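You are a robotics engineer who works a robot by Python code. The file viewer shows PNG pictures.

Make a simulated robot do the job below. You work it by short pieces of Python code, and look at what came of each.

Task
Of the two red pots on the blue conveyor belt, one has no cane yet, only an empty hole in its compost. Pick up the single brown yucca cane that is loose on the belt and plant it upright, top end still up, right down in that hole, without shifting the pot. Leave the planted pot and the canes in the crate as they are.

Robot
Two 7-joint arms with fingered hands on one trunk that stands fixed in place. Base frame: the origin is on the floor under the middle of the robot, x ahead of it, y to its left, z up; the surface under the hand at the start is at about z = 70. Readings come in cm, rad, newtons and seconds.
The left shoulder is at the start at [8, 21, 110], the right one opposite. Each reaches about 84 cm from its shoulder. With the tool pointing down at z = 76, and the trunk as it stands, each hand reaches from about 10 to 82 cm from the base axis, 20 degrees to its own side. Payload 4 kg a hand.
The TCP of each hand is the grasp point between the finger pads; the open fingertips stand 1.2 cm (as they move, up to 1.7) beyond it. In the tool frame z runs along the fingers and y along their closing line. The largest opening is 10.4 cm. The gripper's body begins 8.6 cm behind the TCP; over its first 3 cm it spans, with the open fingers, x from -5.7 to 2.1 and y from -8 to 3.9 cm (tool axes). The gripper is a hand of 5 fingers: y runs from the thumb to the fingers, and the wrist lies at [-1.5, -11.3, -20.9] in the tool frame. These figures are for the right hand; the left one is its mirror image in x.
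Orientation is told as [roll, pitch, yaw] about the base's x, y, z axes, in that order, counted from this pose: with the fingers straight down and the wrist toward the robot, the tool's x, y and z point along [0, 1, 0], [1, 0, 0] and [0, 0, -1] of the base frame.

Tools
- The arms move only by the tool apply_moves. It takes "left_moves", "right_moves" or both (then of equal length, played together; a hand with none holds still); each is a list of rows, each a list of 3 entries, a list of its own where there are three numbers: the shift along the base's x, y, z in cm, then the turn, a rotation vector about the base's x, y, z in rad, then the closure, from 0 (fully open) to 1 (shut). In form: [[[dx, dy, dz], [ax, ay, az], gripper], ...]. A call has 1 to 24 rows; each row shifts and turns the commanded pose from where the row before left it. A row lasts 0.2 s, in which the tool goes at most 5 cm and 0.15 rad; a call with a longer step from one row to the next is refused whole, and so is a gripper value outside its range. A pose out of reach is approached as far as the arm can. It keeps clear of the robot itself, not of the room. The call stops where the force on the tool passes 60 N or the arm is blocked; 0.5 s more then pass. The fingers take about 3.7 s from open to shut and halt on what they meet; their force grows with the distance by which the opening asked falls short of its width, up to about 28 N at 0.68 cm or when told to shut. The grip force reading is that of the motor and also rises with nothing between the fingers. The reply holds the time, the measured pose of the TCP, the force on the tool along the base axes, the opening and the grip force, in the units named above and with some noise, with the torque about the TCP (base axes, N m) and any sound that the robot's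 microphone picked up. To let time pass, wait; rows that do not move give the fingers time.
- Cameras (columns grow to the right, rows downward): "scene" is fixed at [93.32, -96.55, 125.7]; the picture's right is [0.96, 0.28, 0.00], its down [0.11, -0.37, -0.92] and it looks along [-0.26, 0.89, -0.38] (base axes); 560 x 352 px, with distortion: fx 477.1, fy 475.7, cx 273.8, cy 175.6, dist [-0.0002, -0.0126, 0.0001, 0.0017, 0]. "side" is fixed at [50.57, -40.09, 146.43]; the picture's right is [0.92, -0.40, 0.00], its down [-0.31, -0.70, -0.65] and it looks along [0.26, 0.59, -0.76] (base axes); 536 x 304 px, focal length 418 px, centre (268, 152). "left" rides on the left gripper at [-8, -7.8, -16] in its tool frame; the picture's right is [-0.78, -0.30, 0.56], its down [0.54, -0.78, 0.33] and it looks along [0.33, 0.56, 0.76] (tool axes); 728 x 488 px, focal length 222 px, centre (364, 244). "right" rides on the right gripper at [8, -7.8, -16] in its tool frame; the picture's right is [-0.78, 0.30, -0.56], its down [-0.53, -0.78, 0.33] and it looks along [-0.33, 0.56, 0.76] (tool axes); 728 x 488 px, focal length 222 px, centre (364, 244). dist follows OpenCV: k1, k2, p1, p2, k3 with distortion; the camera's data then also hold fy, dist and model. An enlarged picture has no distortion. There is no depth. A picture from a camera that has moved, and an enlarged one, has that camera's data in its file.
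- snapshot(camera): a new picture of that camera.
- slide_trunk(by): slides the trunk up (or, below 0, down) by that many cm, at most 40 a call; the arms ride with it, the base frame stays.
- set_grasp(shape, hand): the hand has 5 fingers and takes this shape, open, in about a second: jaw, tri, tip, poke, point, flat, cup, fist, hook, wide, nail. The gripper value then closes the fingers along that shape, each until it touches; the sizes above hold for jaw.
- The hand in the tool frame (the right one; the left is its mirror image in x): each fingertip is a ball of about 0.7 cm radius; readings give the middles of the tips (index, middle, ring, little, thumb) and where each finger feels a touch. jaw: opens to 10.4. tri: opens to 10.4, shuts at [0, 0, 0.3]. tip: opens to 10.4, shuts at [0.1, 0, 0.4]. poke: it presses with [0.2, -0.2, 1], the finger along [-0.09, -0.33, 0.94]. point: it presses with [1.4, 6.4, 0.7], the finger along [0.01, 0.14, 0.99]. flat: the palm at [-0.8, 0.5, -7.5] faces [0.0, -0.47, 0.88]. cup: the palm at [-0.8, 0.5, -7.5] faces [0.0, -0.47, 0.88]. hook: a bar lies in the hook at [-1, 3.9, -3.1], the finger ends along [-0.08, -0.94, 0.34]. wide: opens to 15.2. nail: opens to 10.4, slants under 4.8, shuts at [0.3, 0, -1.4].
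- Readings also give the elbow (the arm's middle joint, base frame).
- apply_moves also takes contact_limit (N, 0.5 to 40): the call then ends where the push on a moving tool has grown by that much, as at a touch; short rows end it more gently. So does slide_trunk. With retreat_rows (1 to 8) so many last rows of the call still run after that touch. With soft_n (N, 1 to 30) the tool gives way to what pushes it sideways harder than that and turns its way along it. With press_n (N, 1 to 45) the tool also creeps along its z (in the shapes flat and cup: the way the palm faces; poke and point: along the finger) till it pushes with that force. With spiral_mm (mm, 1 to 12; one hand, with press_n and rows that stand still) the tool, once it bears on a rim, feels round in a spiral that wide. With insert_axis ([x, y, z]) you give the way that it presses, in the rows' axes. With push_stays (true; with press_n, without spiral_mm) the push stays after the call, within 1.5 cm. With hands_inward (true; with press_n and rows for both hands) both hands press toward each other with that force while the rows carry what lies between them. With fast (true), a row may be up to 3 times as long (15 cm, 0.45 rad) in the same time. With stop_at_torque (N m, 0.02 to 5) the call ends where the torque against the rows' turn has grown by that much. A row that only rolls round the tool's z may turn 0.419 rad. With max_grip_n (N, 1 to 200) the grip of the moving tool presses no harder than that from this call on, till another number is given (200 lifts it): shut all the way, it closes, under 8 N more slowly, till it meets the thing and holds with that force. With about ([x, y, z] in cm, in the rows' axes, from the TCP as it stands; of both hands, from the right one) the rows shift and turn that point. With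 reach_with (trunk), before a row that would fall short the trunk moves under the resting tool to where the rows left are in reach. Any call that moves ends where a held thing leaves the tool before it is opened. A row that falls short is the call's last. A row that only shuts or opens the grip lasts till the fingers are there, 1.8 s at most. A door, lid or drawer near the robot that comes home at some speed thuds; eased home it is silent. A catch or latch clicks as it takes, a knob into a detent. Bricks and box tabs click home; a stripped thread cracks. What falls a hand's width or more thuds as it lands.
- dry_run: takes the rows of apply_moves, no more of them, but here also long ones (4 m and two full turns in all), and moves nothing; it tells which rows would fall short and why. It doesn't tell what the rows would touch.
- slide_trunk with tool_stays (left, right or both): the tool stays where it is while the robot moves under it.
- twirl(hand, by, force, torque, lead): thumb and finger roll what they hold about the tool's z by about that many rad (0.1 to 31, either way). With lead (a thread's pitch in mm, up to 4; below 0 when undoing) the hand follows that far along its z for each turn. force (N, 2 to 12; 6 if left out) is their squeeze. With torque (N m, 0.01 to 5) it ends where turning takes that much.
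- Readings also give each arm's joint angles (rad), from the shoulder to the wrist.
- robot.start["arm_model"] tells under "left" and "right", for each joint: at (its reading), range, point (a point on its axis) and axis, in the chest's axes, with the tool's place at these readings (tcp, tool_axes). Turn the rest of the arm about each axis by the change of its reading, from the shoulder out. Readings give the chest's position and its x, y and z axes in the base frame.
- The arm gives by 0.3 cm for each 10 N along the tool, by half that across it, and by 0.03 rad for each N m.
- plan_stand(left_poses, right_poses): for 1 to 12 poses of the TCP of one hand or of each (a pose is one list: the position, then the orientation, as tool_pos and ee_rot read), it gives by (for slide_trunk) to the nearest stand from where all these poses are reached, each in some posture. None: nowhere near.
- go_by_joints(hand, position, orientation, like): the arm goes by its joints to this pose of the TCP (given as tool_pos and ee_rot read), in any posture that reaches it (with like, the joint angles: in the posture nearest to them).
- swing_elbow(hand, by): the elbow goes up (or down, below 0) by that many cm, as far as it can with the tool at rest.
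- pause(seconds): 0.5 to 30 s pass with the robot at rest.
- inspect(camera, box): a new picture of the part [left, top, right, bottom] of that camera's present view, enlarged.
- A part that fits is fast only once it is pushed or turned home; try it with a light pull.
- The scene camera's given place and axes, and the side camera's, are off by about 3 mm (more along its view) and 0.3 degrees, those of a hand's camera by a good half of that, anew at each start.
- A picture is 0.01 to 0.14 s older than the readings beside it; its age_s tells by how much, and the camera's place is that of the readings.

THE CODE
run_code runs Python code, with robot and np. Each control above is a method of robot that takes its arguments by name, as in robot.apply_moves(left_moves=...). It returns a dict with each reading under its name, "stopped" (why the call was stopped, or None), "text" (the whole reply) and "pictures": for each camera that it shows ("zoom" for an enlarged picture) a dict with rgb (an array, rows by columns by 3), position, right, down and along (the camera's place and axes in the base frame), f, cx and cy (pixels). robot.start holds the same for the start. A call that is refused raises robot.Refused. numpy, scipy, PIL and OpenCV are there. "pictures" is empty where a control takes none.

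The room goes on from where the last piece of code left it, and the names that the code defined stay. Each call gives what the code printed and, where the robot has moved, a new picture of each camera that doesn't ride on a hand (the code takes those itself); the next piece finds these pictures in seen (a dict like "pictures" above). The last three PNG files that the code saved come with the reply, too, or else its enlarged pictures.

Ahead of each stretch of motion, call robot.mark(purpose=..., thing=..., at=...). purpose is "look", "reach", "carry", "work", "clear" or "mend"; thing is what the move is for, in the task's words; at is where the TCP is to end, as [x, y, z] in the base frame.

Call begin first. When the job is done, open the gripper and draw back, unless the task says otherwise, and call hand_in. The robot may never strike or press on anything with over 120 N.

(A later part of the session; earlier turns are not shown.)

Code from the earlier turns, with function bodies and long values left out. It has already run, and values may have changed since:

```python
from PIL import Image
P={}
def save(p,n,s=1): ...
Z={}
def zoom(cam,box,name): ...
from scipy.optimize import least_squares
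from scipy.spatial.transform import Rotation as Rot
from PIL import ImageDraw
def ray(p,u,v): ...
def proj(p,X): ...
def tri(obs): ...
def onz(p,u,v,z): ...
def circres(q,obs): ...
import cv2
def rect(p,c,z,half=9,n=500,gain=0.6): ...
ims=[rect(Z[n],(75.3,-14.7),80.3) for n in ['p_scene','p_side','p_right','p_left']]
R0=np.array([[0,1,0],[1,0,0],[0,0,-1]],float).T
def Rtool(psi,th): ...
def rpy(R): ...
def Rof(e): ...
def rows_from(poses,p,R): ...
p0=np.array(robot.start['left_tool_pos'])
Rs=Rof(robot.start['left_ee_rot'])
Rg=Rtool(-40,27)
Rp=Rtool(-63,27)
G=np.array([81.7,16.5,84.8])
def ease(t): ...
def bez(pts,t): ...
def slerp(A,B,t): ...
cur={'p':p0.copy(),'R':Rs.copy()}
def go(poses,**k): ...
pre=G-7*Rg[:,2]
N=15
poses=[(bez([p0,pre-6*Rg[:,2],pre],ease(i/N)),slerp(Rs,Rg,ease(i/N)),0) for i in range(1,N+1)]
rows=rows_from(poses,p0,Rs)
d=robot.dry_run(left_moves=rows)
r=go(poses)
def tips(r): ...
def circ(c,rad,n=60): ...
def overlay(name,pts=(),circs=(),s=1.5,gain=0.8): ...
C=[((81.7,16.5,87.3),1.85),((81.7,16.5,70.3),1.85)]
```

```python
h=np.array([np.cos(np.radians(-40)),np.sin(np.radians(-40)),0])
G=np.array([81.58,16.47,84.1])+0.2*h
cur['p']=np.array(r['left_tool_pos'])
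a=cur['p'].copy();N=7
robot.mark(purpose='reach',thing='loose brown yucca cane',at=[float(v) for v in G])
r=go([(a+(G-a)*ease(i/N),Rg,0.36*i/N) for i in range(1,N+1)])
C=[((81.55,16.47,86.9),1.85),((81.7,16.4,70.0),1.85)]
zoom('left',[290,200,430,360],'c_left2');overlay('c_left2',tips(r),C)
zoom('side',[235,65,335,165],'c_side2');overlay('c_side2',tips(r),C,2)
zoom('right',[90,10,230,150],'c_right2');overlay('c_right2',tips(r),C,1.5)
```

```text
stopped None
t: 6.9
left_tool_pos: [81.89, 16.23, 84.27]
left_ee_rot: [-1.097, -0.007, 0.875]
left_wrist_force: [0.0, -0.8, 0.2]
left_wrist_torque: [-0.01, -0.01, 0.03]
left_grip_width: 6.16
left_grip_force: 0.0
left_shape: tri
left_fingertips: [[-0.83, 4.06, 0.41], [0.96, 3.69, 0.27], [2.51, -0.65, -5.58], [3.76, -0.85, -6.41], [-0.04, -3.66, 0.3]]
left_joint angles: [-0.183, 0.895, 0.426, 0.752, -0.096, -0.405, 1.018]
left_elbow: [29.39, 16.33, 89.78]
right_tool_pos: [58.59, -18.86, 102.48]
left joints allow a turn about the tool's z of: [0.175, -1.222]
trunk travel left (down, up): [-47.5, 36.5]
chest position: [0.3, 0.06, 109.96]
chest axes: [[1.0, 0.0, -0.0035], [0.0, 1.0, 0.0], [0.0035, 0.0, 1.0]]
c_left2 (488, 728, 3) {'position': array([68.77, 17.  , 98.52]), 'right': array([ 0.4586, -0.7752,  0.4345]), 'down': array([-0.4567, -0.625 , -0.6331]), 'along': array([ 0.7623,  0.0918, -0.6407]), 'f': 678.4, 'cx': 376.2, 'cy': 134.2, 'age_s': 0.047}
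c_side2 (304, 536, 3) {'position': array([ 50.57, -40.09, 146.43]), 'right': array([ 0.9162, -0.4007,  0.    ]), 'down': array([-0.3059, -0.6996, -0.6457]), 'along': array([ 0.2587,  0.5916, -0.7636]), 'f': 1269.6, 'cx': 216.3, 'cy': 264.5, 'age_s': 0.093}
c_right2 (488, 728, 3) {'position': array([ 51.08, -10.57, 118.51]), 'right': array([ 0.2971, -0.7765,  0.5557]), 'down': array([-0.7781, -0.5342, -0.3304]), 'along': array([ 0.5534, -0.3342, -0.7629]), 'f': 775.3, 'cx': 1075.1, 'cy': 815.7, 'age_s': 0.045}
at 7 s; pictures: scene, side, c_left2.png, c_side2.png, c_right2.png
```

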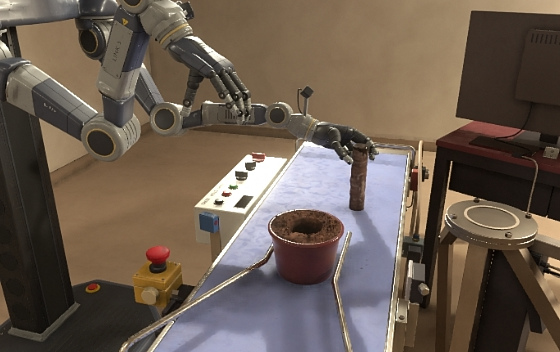

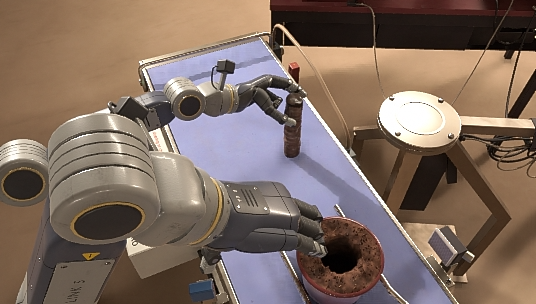

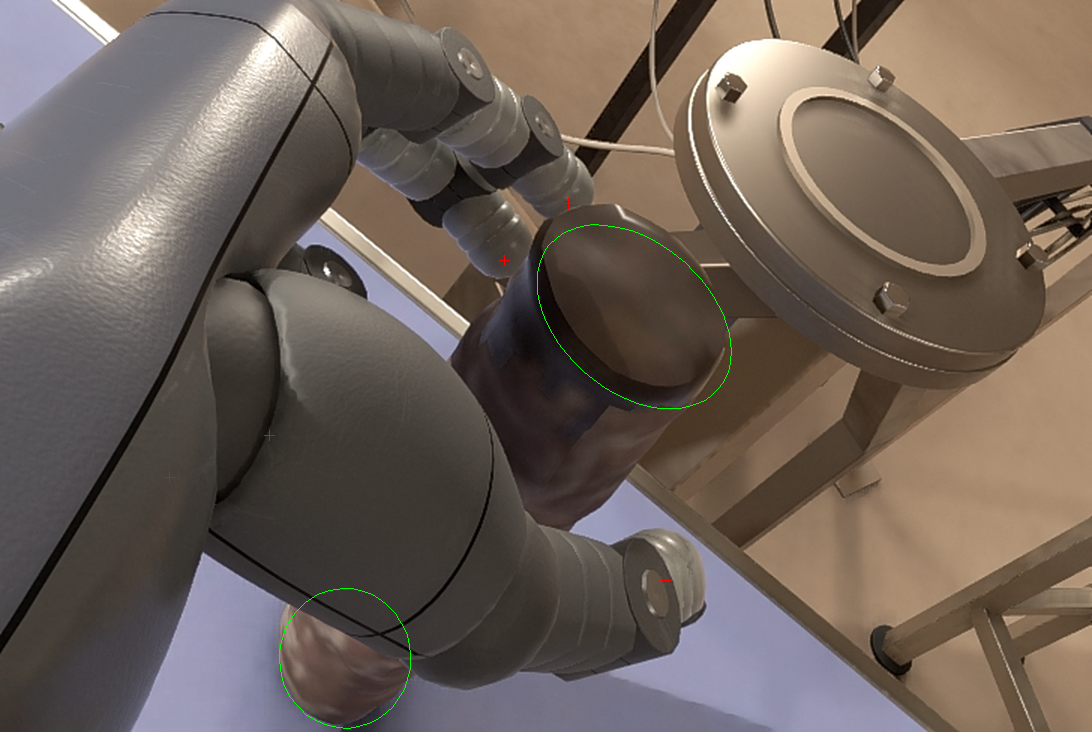

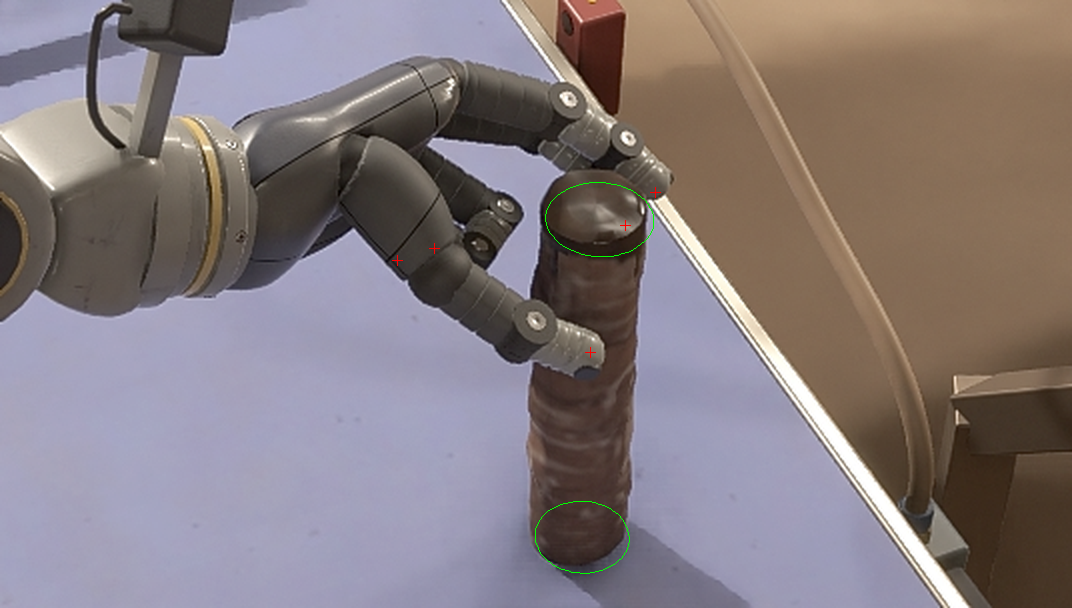

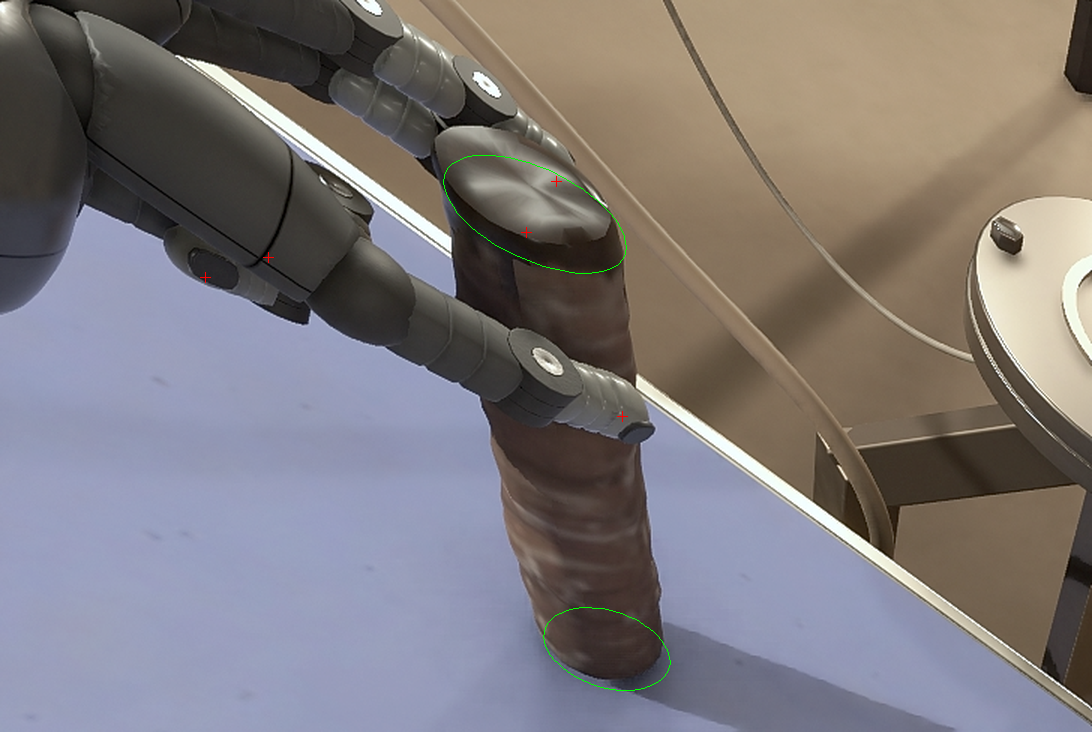

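```python
r=go([(cur['p'],Rg,1.0)],max_grip_n=16)
zoom('left',[290,200,430,360],'c_left3');overlay('c_left3',tips(r),C)
zoom('side',[235,65,335,165],'c_side3');overlay('c_side3',tips(r),C,2)
zoom('scene',[300,112,400,216],'c_scene3');overlay('c_scene3',tips(r),C,2)
```

```text
stopped None
t: 9.0
left_tool_pos: [81.88, 16.23, 84.25]
left_ee_rot: [-1.097, -0.007, 0.875]
left_wrist_force: [-0.5, 0.4, 0.1]
left_mean force: [0.07, 0.32, -0.13]
left_wrist_torque: [0.03, 0.01, -0.02]
left_grip_width: 3.26
left_grip_force: 15.9
left_shape: tri
left_fingertips: [[-0.86, 2.16, 0.39], [0.85, 2.29, 0.42], [2.53, -0.67, -6.07], [3.68, -0.79, -6.61], [0.01, -2.48, 0.31]]
left_touch: [[-0.78, 1.69, 0.21], [0.84, 1.92, 0.41], -, -, [-0.07, -1.99, 0.08]]
left_joint angles: [-0.183, 0.895, 0.426, 0.754, -0.098, -0.405, 1.018]
left_elbow: [29.39, 16.33, 89.78]
right_tool_pos: [58.59, -18.86, 102.48]
left joints allow a turn about the tool's z of: [0.175, -1.222]
trunk travel left (down, up): [-47.5, 36.5]
chest position: [0.31, 0.06, 109.96]
chest axes: [[1.0, 0.0, -0.0036], [0.0, 1.0, 0.0], [0.0036, 0.0, 1.0]]
c_left3 (488, 728, 3) {'position': array([68.77, 16.99, 98.51]), 'right': array([ 0.4587, -0.7757,  0.4335]), 'down': array([-0.457 , -0.6243, -0.6336]), 'along': array([ 0.7621,  0.0924, -0.6409]), 'f': 678.4, 'cx': 376.2, 'cy': 134.2, 'age_s': 0.039}
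c_side3 (304, 536, 3) {'position': array([ 50.57, -40.09, 146.43]), 'right': array([ 0.9162, -0.4007,  0.    ]), 'down': array([-0.3059, -0.6996, -0.6457]), 'along': array([ 0.2587,  0.5916, -0.7636]), 'f': 1269.6, 'cx': 216.3, 'cy': 264.5, 'age_s': 0.051}
c_scene3 (350, 560, 3) {'position': array([ 93.32, -96.55, 125.7 ]), 'right': array([0.9587, 0.2844, 0.    ]), 'down': array([ 0.1086, -0.3661, -0.9242]), 'along': array([-0.2628,  0.886 , -0.3819]), 'f': 1601.7, 'cx': 24.4, 'cy': 214.0, 'age_s': 0.089}
at 9 s; pictures: scene, side, c_left3.png, c_side3.png, c_scene3.png
```

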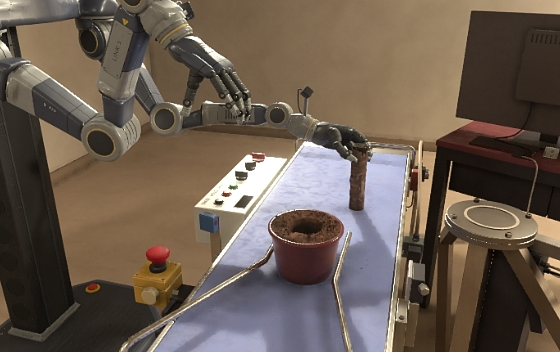

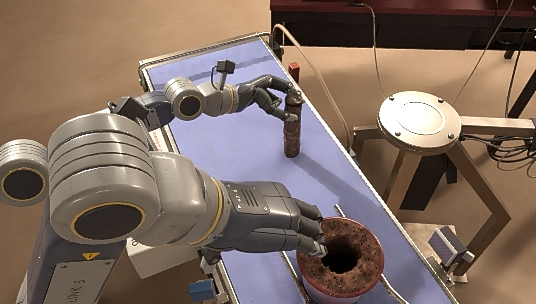

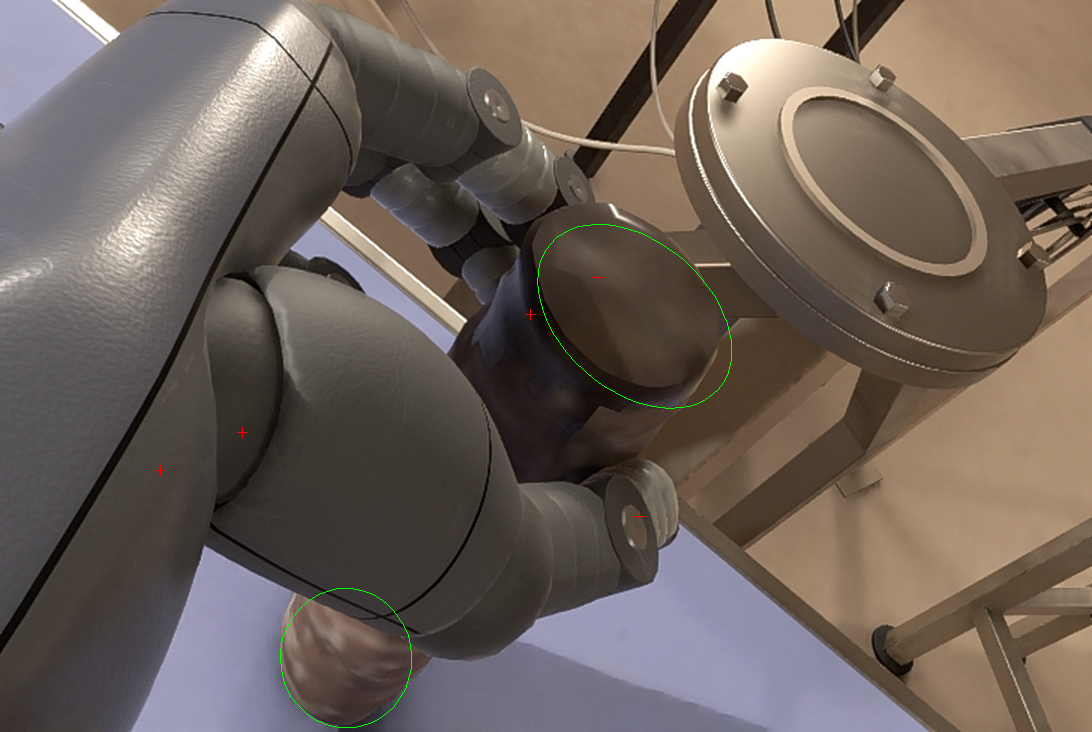

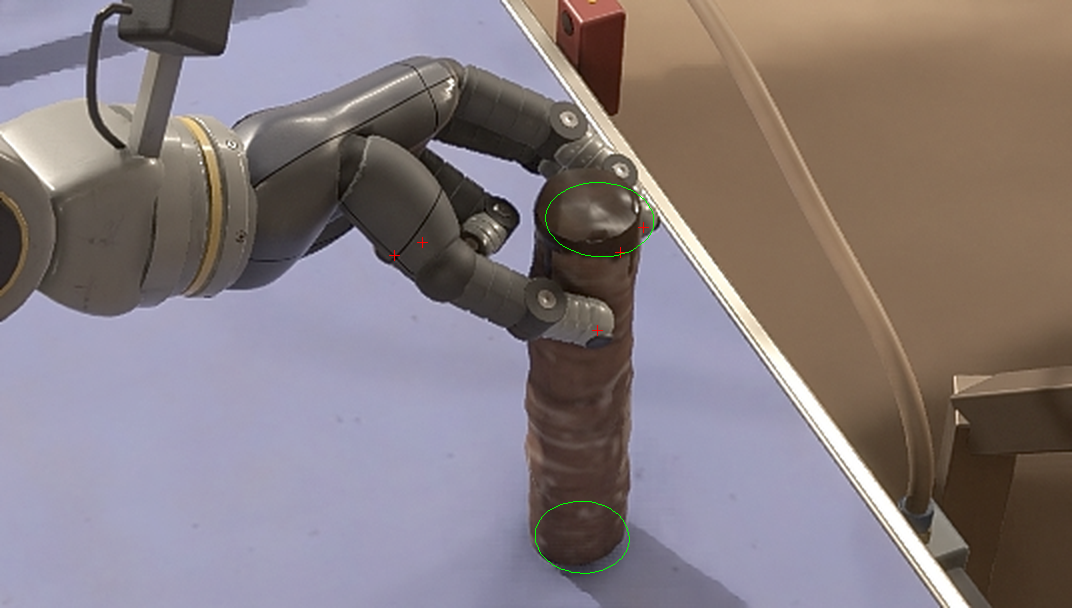

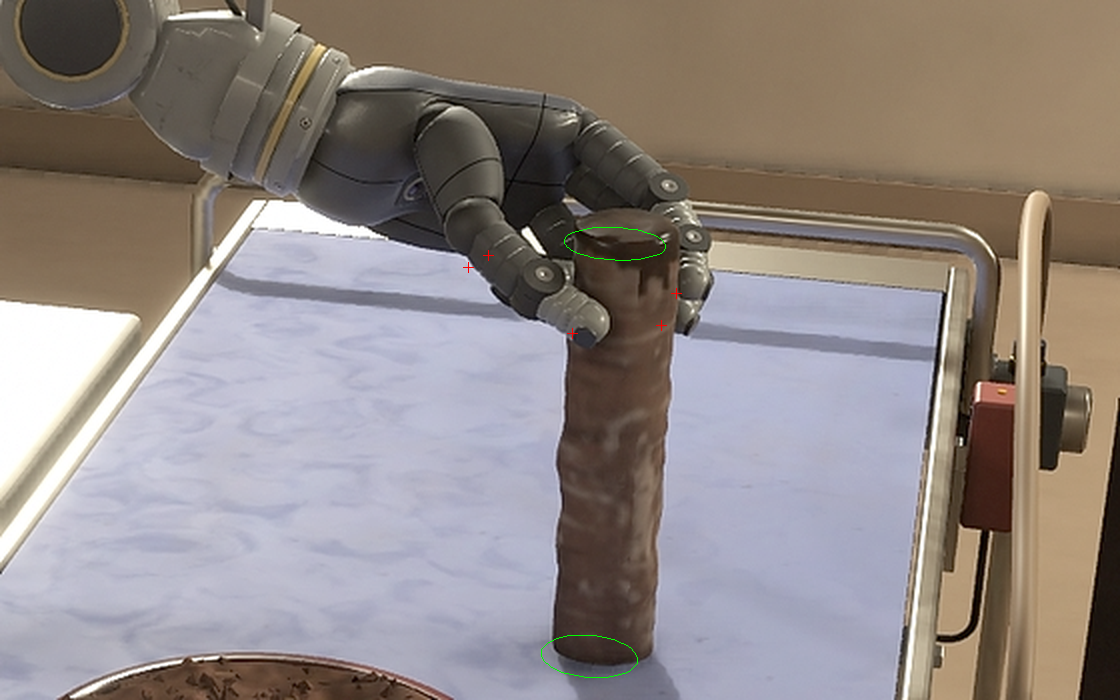

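```python
cur['p']=np.array(r['left_tool_pos']);a=cur['p'].copy()
H=np.array([75.42,-15.05,97.0])
N=22
ctrl=[a,a+[0,0,13],[80,12,100.5],[75.6,-14.3,100.0],H]
poses=[(bez(ctrl,ease(i/N)),slerp(Rg,Rp,ease(np.clip((i/N-0.15)/0.7,0,1))),1.0) for i in range(1,N+1)]
rows=rows_from(poses,cur['p'],cur['R'])
print(np.array([p[0] for p in poses]).round(1))
print(max(np.linalg.norm(x[0]) for x in rows))
d=robot.dry_run(left_moves=rows);print(d['text'])
assert 'every row is in reach' in d['text']
assert all(p[0][2]-14.3>82.5 for p in poses if p[0][1]<-1)
robot.mark(purpose='carry',thing='yucca cane, to the hole in the empty pot',at=[75.42,-15.05,86.0])
r=go(poses)
zoom('scene',[225,105,395,295],'h_scene');overlay('h_scene',tips(r),[],2)
zoom('side',[270,150,430,304],'h_side');overlay('h_side',tips(r),[],2)
zoom('right',[240,110,420,290],'h_right');overlay('h_right',tips(r),[],1.5)
```

```text
[[ 81.9  16.2  84.6]
 [ 81.9  16.2  85.4]
 [ 81.9  16.2  86.7]
 [ 81.8  16.   88.4]
 [ 81.7  15.6  90.1]
 [ 81.5  15.   91.9]
 [ 81.2  14.   93.7]
 [ 80.9  12.5  95.2]
 [ 80.4  10.5  96.5]
 [ 79.8   8.   97.6]
 [ 79.2   5.1  98.3]
 [ 78.5   1.8  98.8]
 [ 77.9  -1.6  99.1]
 [ 77.3  -4.9  99.1]
 [ 76.7  -7.9  98.9]
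 [ 76.2 -10.5  98.7]
 [ 75.9 -12.4  98.3]
 [ 75.7 -13.7  97.9]
 [ 75.5 -14.5  97.6]
 [ 75.5 -14.9  97.3]
 [ 75.4 -15.   97.1]
 [ 75.4 -15.   97. ]]
3.475950076903793
every row is in reach
left fingertips at the last pose, as now bent (base frame): [[77.6, -14.8, 97.5], [77.4, -14.0, 95.9], [71.8, -9.6, 97.4], [71.2, -8.7, 96.7], [73.2, -16.5, 96.7]]
stopped None
t: 14.3
left_tool_pos: [75.38, -15.08, 96.93]
left_ee_rot: [-1.1, -0.001, 0.471]
left_wrist_force: [0.4, 0.1, -1.5]
left_wrist_torque: [-0.01, 0.0, 0.0]
left_grip_width: 3.16
left_grip_force: 16.4
left_shape: tri
left_fingertips: [[-0.84, 2.0, 0.39], [0.85, 2.29, 0.42], [2.49, -0.39, -6.59], [3.65, -0.7, -7.0], [0.01, -2.48, 0.31]]
left_touch: [[-0.69, 1.54, 0.19], [0.92, 1.88, 0.29], -, -, [0.14, -2.02, 0.19]]
left_joint angles: [-0.576, 1.105, 0.298, 0.787, -0.216, -0.66, 1.208]
left_elbow: [29.75, 6.38, 94.65]
right_tool_pos: [58.64, -18.84, 102.51]
left joints allow a turn about the tool's z of: [0.524, -0.873]
trunk travel left (down, up): [-47.5, 36.5]
chest position: [0.34, -0.08, 109.86]
chest axes: [[1.0, 0.0, -0.0037], [0.0, 1.0, 0.0007], [0.0037, -0.0007, 1.0]]
h_scene (350, 560, 3) {'position': array([ 93.32, -96.55, 125.7 ]), 'right': array([0.9587, 0.2844, 0.    ]), 'down': array([ 0.1086, -0.3661, -0.9242]), 'along': array([-0.2628,  0.886 , -0.3819]), 'f': 876.0, 'cx': 213.6, 'cy': 130.0, 'age_s': 0.083}
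h_side (304, 536, 3) {'position': array([ 50.57, -40.09, 146.43]), 'right': array([ 0.9162, -0.4007,  0.    ]), 'down': array([-0.3059, -0.6996, -0.6457]), 'along': array([ 0.2587,  0.5916, -0.7636]), 'f': 824.4, 'cx': 106.1, 'cy': 3.9, 'age_s': 0.045}
h_right (488, 728, 3) {'position': array([ 51.02, -10.85, 118.59]), 'right': array([ 0.2976, -0.7765,  0.5555]), 'down': array([-0.7781, -0.5344, -0.3301]), 'along': array([ 0.5532, -0.3339, -0.7632]), 'f': 603.0, 'cx': 456.2, 'cy': 363.3, 'age_s': 0.031}
at 14 s; pictures: scene, side, h_scene.png, h_side.png, h_right.png
```

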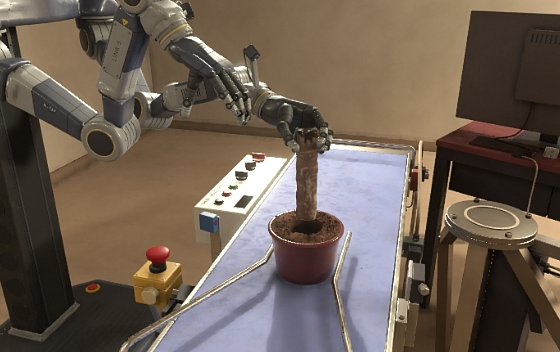

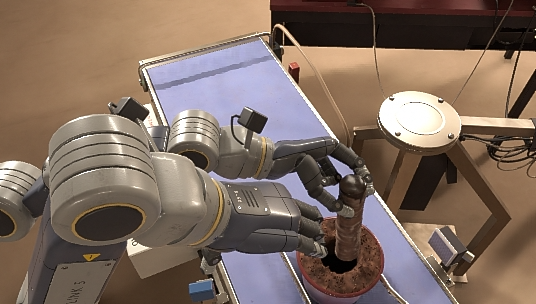

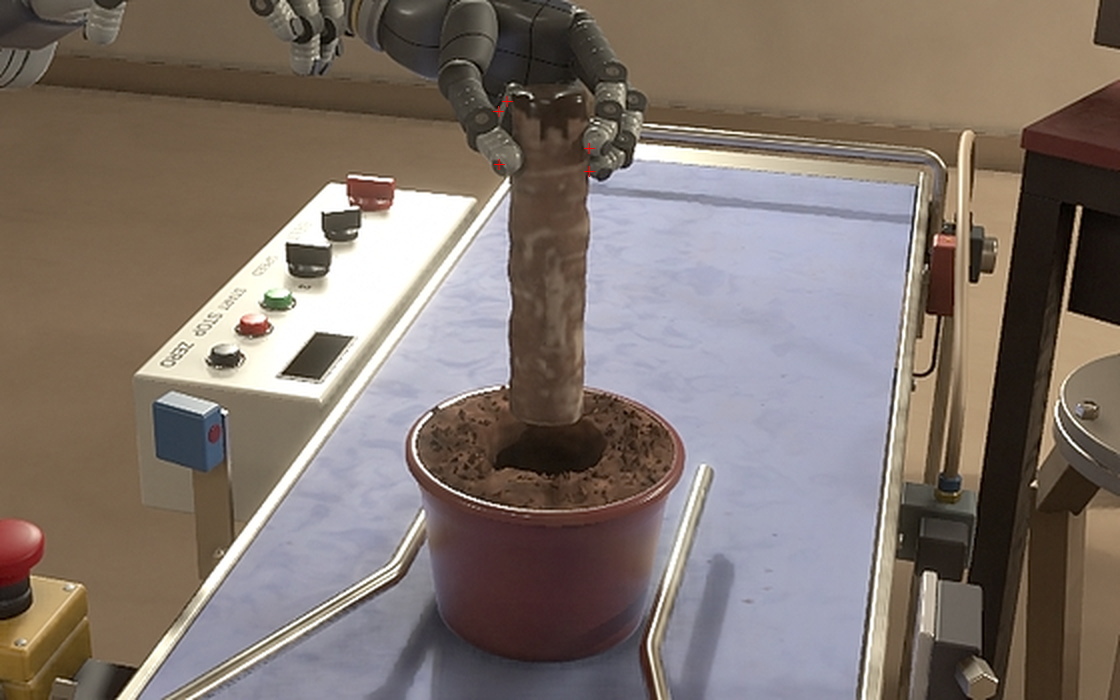

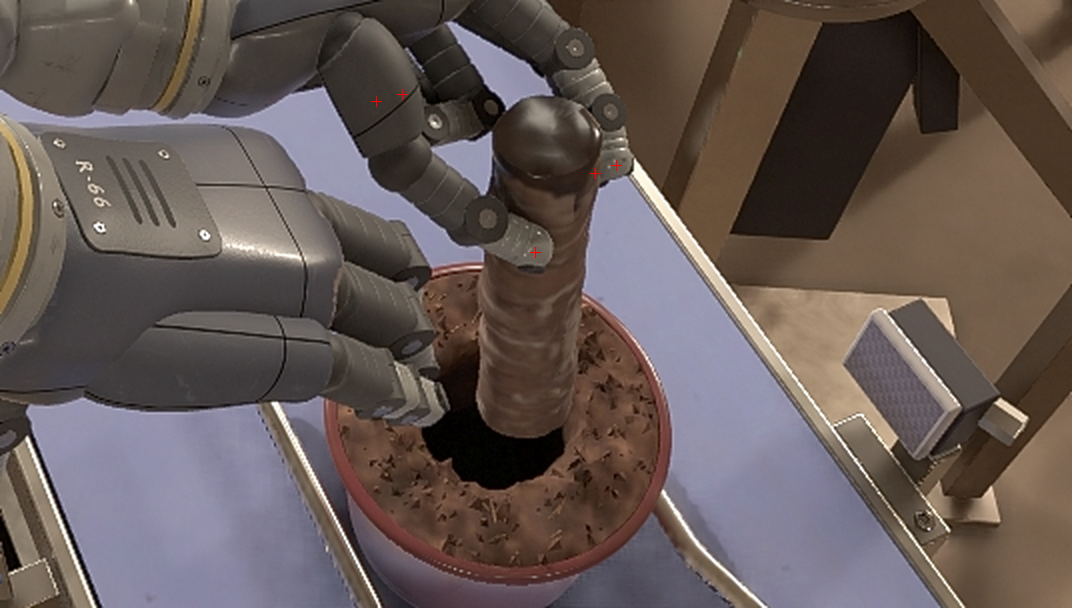

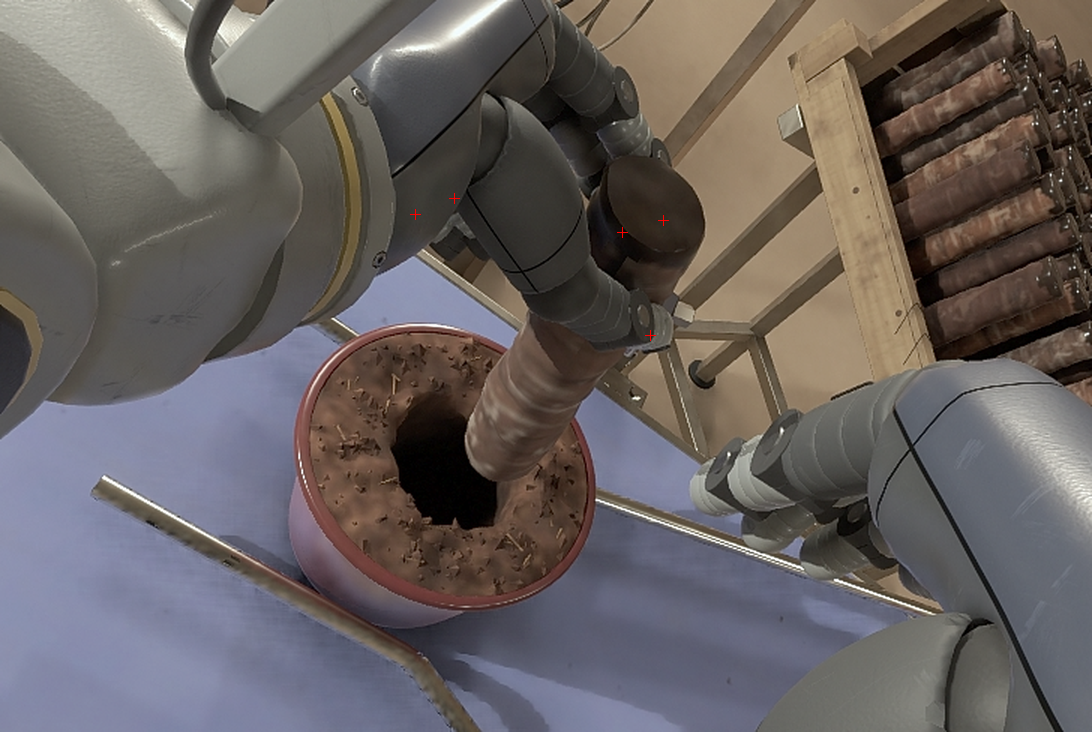

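```python
S={'h_scene':2,'h_side':2,'h_right':1.5}
rim2={'h_scene':[(406,450),(685,455),(500,387),(600,390),(440,406),(660,413)],
'h_side':[(324,420),(672,432),(460,264),(500,583),(610,310),(380,535),(625,535)],
'h_right':[(294,440),(415,323),(595,490),(475,610),(335,350),(500,344),(355,560),(555,575)]}
Zc={}
for n in S:
    obs={n:[(u/S[n],v/S[n]) for u,v in rim2[n]]}
    s=least_squares(lambda q:circres([q[0],q[1],80.0,q[2]],obs),[75,-15,7.5]);print(n,s.x.round(2),s.fun.round(2))
    p=dict(Z[n]);p['position']=np.array(p['position'])+[75.3-s.x[0],-14.8-s.x[1],0];Zc[n]=p
def T(d): return tri([(Zc[n],u/S[n],v/S[n]) for n,(u,v) in d.items()])
top=T({'h_scene':(549,92),'h_side':(546,137),'h_right':(655,204)})
bot=T({'h_scene':(547,410),'h_side':(524,398),'h_right':(503,444)})
print(top,bot,top[0]-bot[0])
for n in S:
    Z[n+'c']=Zc[n];overlay(n+'c',[],[(top[0],1.85),(bot[0],1.85),((75.3,-14.8,80),7.5),((75.3,-14.8,80),3)],S[n])
```

```text
h_scene [ 75.63 -14.05   7.56] [ 0.1  -0.12 -0.06  0.05 -0.09  0.12]
h_side [ 75.13 -14.73   7.58] [-0.09  0.07 -0.08  0.04  0.12  0.17 -0.22]
h_right [ 75.52 -14.81   7.54] [ 0.02 -0.04  0.05  0.13 -0.01  0.04 -0.04 -0.15]
(array([ 74.77686029, -13.98704603,  99.75127766]), [0.08, 0.07, 0.07]) (array([ 75.58253118, -15.9094299 ,  82.84064008]), [0.1, 0.11, 0.01]) [-0.80567089  1.92238387 16.91063757]
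at 14 s; pictures: h_scenec.png, h_sidec.png, h_rightc.png
```

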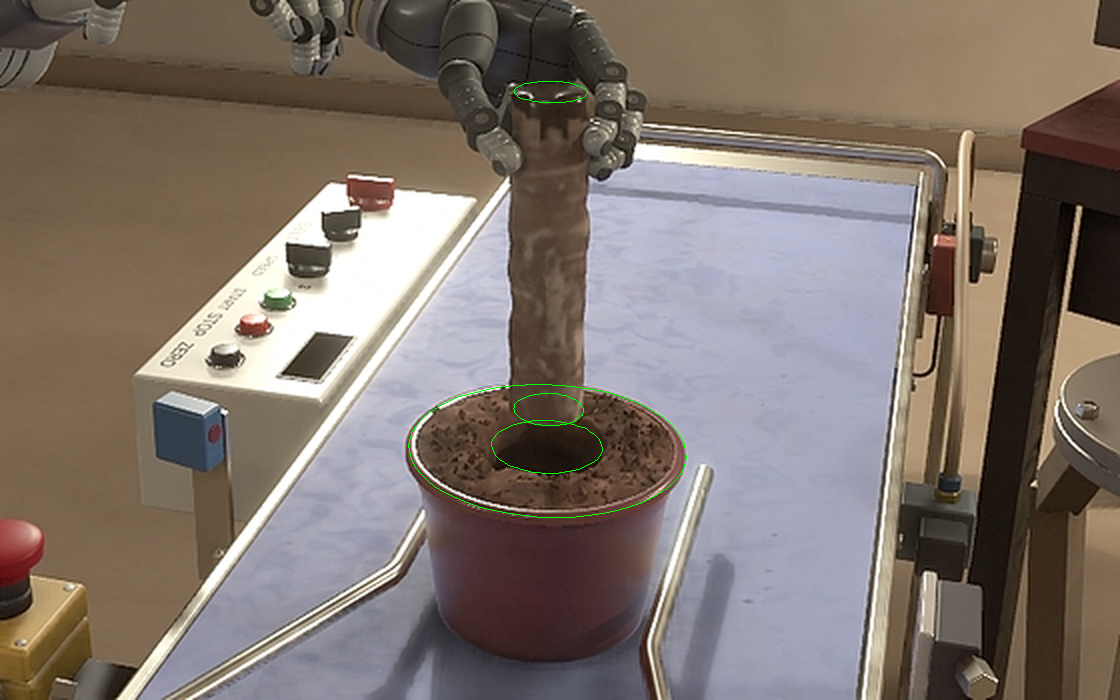

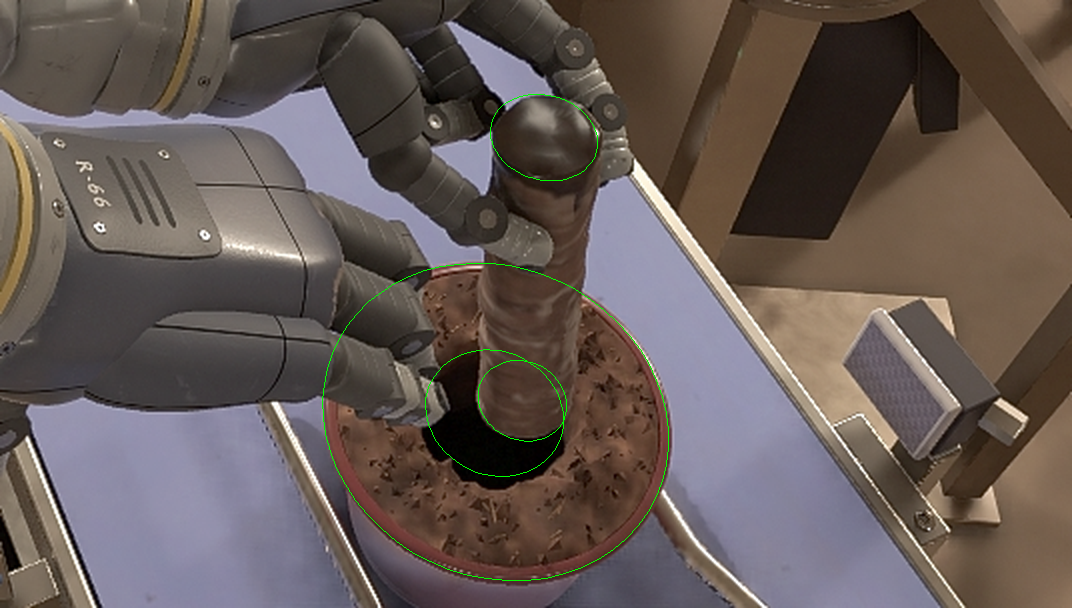

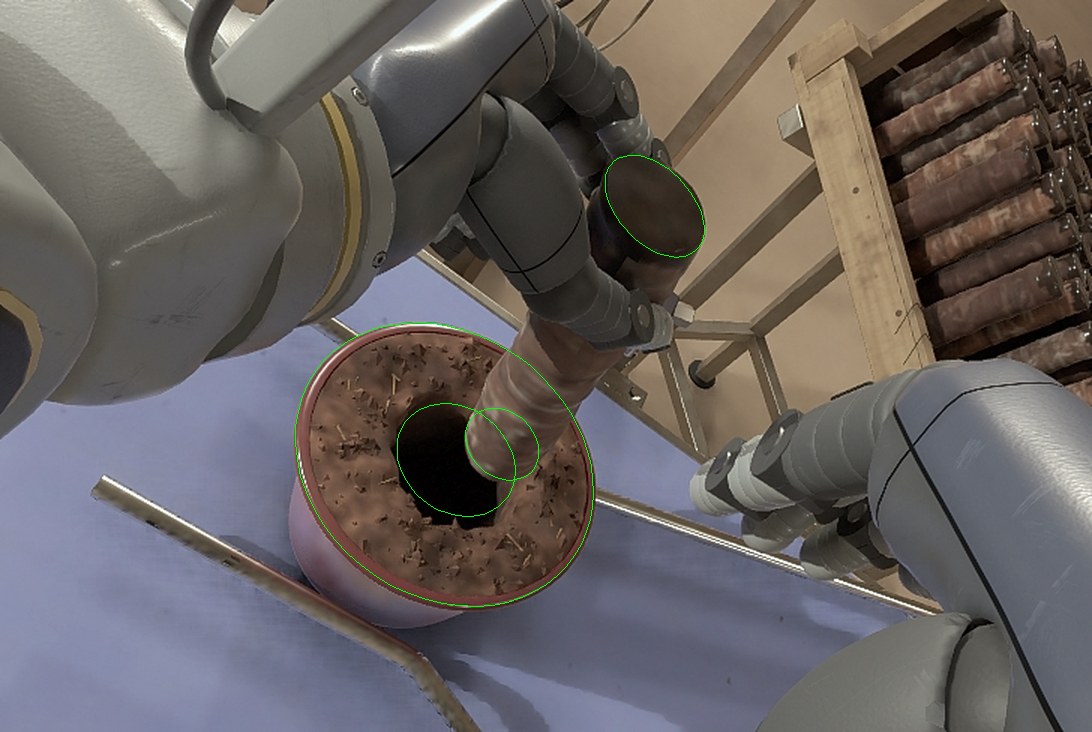

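```python
ax=top[0]-bot[0];ax/=np.linalg.norm(ax)
w=np.cross(ax,[0,0,1]);Rc=Rot.from_rotvec(w/np.linalg.norm(w)*np.arcsin(np.linalg.norm(w))).as_matrix()
cur['p']=np.array(r['left_tool_pos']);a=cur['p'].copy()
off=Rc@(a-bot[0]);Rq=Rc@Rp
b=np.array([75.3,-14.8,81.4])+off
print(off,b,rpy(Rq))
poses=[(a+(b-a)*t,slerp(Rp,Rq,t),1.0) for t in (0.25,0.55,0.8,1.0)]+[(b-[0,0,0.5*i],Rq,1.0) for i in range(1,8)]
d=robot.dry_run(left_moves=rows_from(poses+[(b-[0,0,11],Rq,1.0)],cur['p'],cur['R']));print(d['text'])
assert 'every row is in reach' in d['text']
robot.mark(purpose='carry',thing='yucca cane, down into the hole',at=[float(b[0]),float(b[1]),86.0])
r=go(poses,contact_limit=3)
def look(tag,circs=()):
    for n,cam,box in [('h_scene','scene',[225,105,395,295]),('h_side','side',[270,150,430,304]),('h_right','right',[240,110,420,290])]:
        p=dict(robot.inspect(camera=cam,box=box)['pictures']['zoom'])
        p['position']=np.array(p['position'])+Zc[n]['position']-Z[n]['position']
        Z[n+tag]=p;overlay(n+tag,[],list(circs)+[((75.3,-14.8,80),7.5)],S[n])
foot=np.array(r['left_tool_pos'])-off;print(foot)
look('2',[(foot+[0,0,17.03],1.85),((75.3,-14.8,80),1.85)])
```

```text
[ 0.46613236 -0.7660454  14.08669339] [ 75.76613236 -15.5660454   95.48669339] [-0.97725282 -0.00909042  0.4706823 ]
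every row is in reach
left fingertips at the last pose, as now bent (base frame): [[77.9, -15.4, 84.9], [77.7, -14.4, 83.5], [72.3, -9.6, 86.0], [71.6, -8.8, 85.3], [73.6, -16.9, 84.2]]
stopped None
t: 17.0
left_tool_pos: [75.85, -15.48, 91.82]
left_ee_rot: [-0.98, -0.011, 0.47]
left_wrist_force: [1.2, 0.2, -1.5]
left_wrist_torque: [-0.01, -0.03, -0.02]
left_grip_width: 3.14
left_grip_force: 16.4
left_shape: tri
left_fingertips: [[-0.78, 1.93, 0.42], [0.85, 2.29, 0.42], [2.49, -0.39, -6.59], [3.65, -0.7, -7.0], [0.01, -2.48, 0.31]]
left_touch: [[-0.73, 1.39, 0.22], [0.99, 1.86, 0.28], -, -, [0.05, -1.98, 0.28]]
left_joint angles: [-0.564, 1.124, 0.271, 0.642, -0.307, -0.627, 1.244]
left_elbow: [29.86, 6.6, 95.42]
right_tool_pos: [58.64, -18.84, 102.51]
left joints allow a turn about the tool's z of: [0.524, -0.698]
trunk travel left (down, up): [-47.5, 36.5]
chest position: [0.34, -0.08, 109.86]
chest axes: [[1.0, 0.0, -0.0037], [0.0, 1.0, 0.0008], [0.0037, -0.0008, 1.0]]
[ 75.38386764 -14.7139546   77.73330661]
at 17 s; pictures: scene, side, h_scene2.png, h_side2.png, h_right2.png
```

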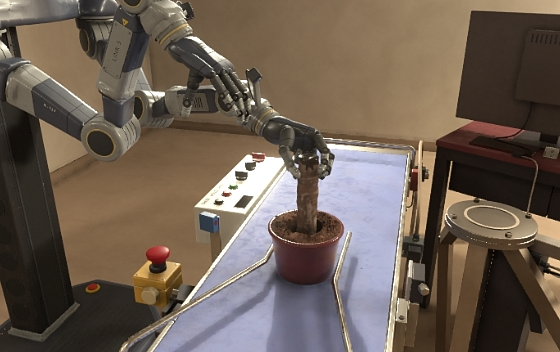

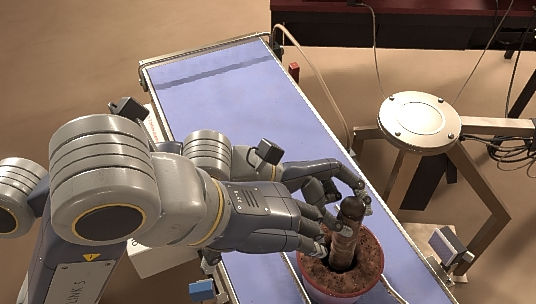

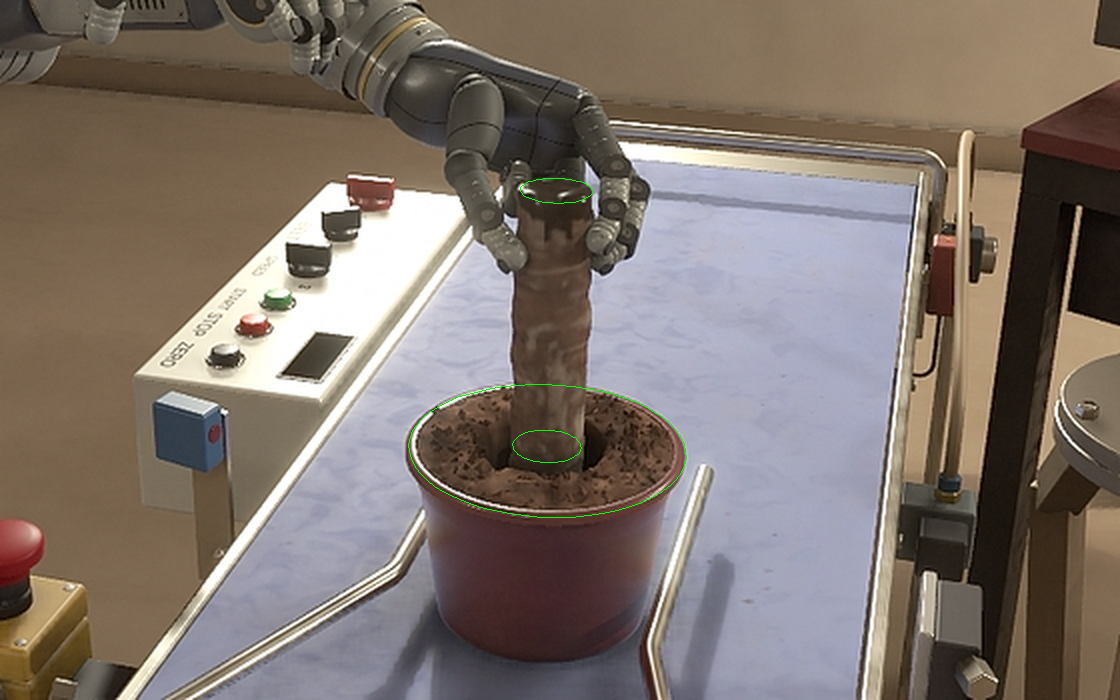

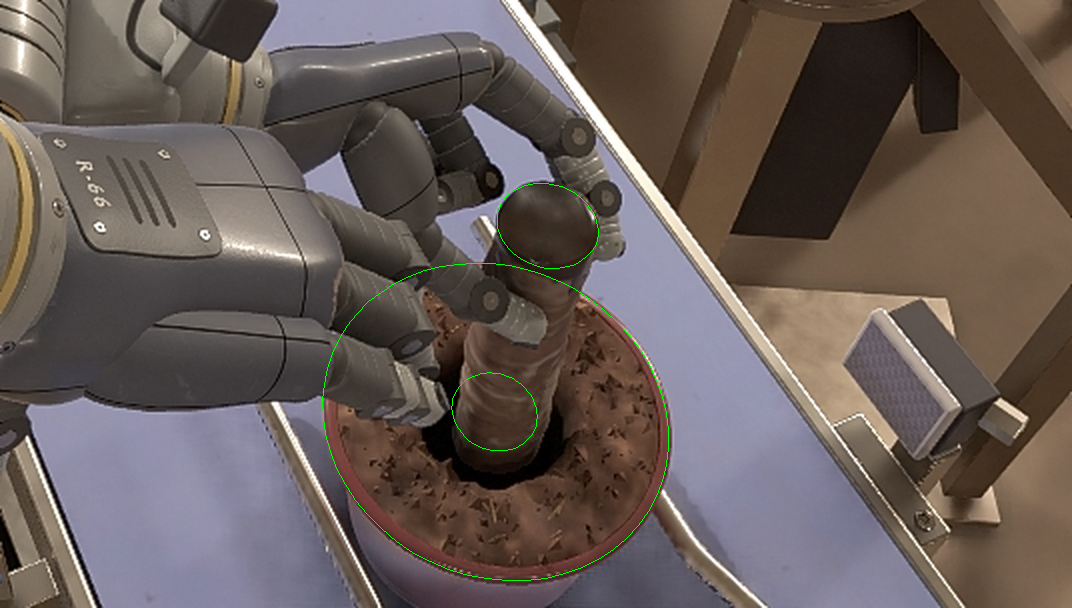

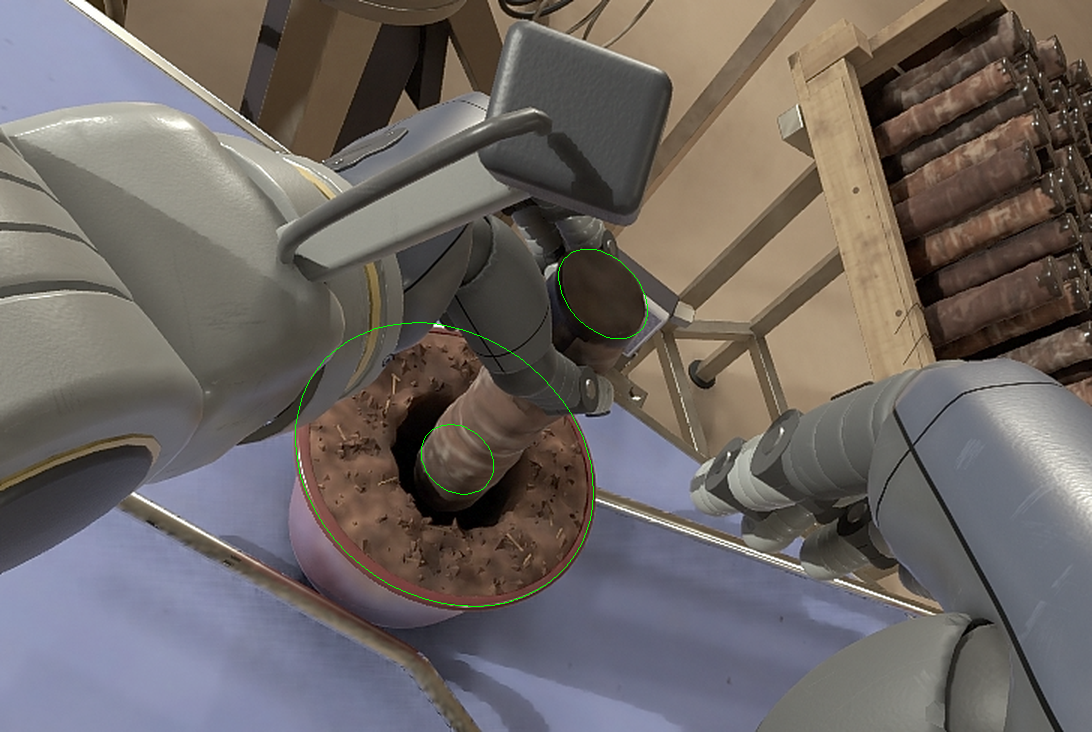

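```python
cur['p']=np.array(r['left_tool_pos']);a=cur['p'].copy()
Rq2=Rot.from_rotvec(Rq[:,1]*np.radians(1.3)).as_matrix()@Rq
b=np.array([75.8,-15.53,84.4]);N=22
r=go([(a+(b-a)*i/N,slerp(Rq,Rq2,min(1,i/8)),1.0) for i in range(1,N+1)],contact_limit=3.5)
foot=np.array(r['left_tool_pos'])-off;print(foot)
look('3',[(foot+[0,0,17.03],1.85),((75.3,-14.8,80),1.85)])
```

```text
stopped stopped in row 18 (left hand): the force on the tool changed by as much as was asked; the commanded pose now lies on the row's line, as far along as the tool got
t: 21.1
left_tool_pos: [75.81, -15.6, 86.66]
left_ee_rot: [-0.964, -0.013, 0.47]
left_wrist_force: [-0.6, 1.2, -1.4]
left_wrist_torque: [0.0, -0.02, 0.01]
left_grip_width: 3.14
left_grip_force: 16.4
left_shape: tri
left_fingertips: [[-0.78, 1.93, 0.42], [0.85, 2.29, 0.42], [2.49, -0.39, -6.59], [3.65, -0.7, -7.0], [0.01, -2.48, 0.31]]
left_touch: [[-0.62, 1.45, 0.19], [0.84, 1.93, 0.3], -, -, [0.14, -2.04, 0.24]]
left_joint angles: [-0.553, 1.087, 0.267, 0.539, -0.354, -0.504, 1.295]
left_elbow: [29.52, 7.31, 94.37]
right_tool_pos: [58.64, -18.84, 102.5]
left joints allow a turn about the tool's z of: [0.349, -0.524]
trunk travel left (down, up): [-47.5, 36.5]
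chest position: [0.33, -0.08, 109.86]
chest axes: [[1.0, 0.0, -0.0035], [0.0, 1.0, 0.0007], [0.0035, -0.0007, 1.0]]
stopped in row 18 (left hand): the force on the tool changed by as much as was asked; the commanded pose now lies on the row's line, as far along as the tool got
[ 75.34386764 -14.8339546   72.57330661]
at 21 s; pictures: scene, side, h_scene3.png, h_side3.png, h_right3.png
```

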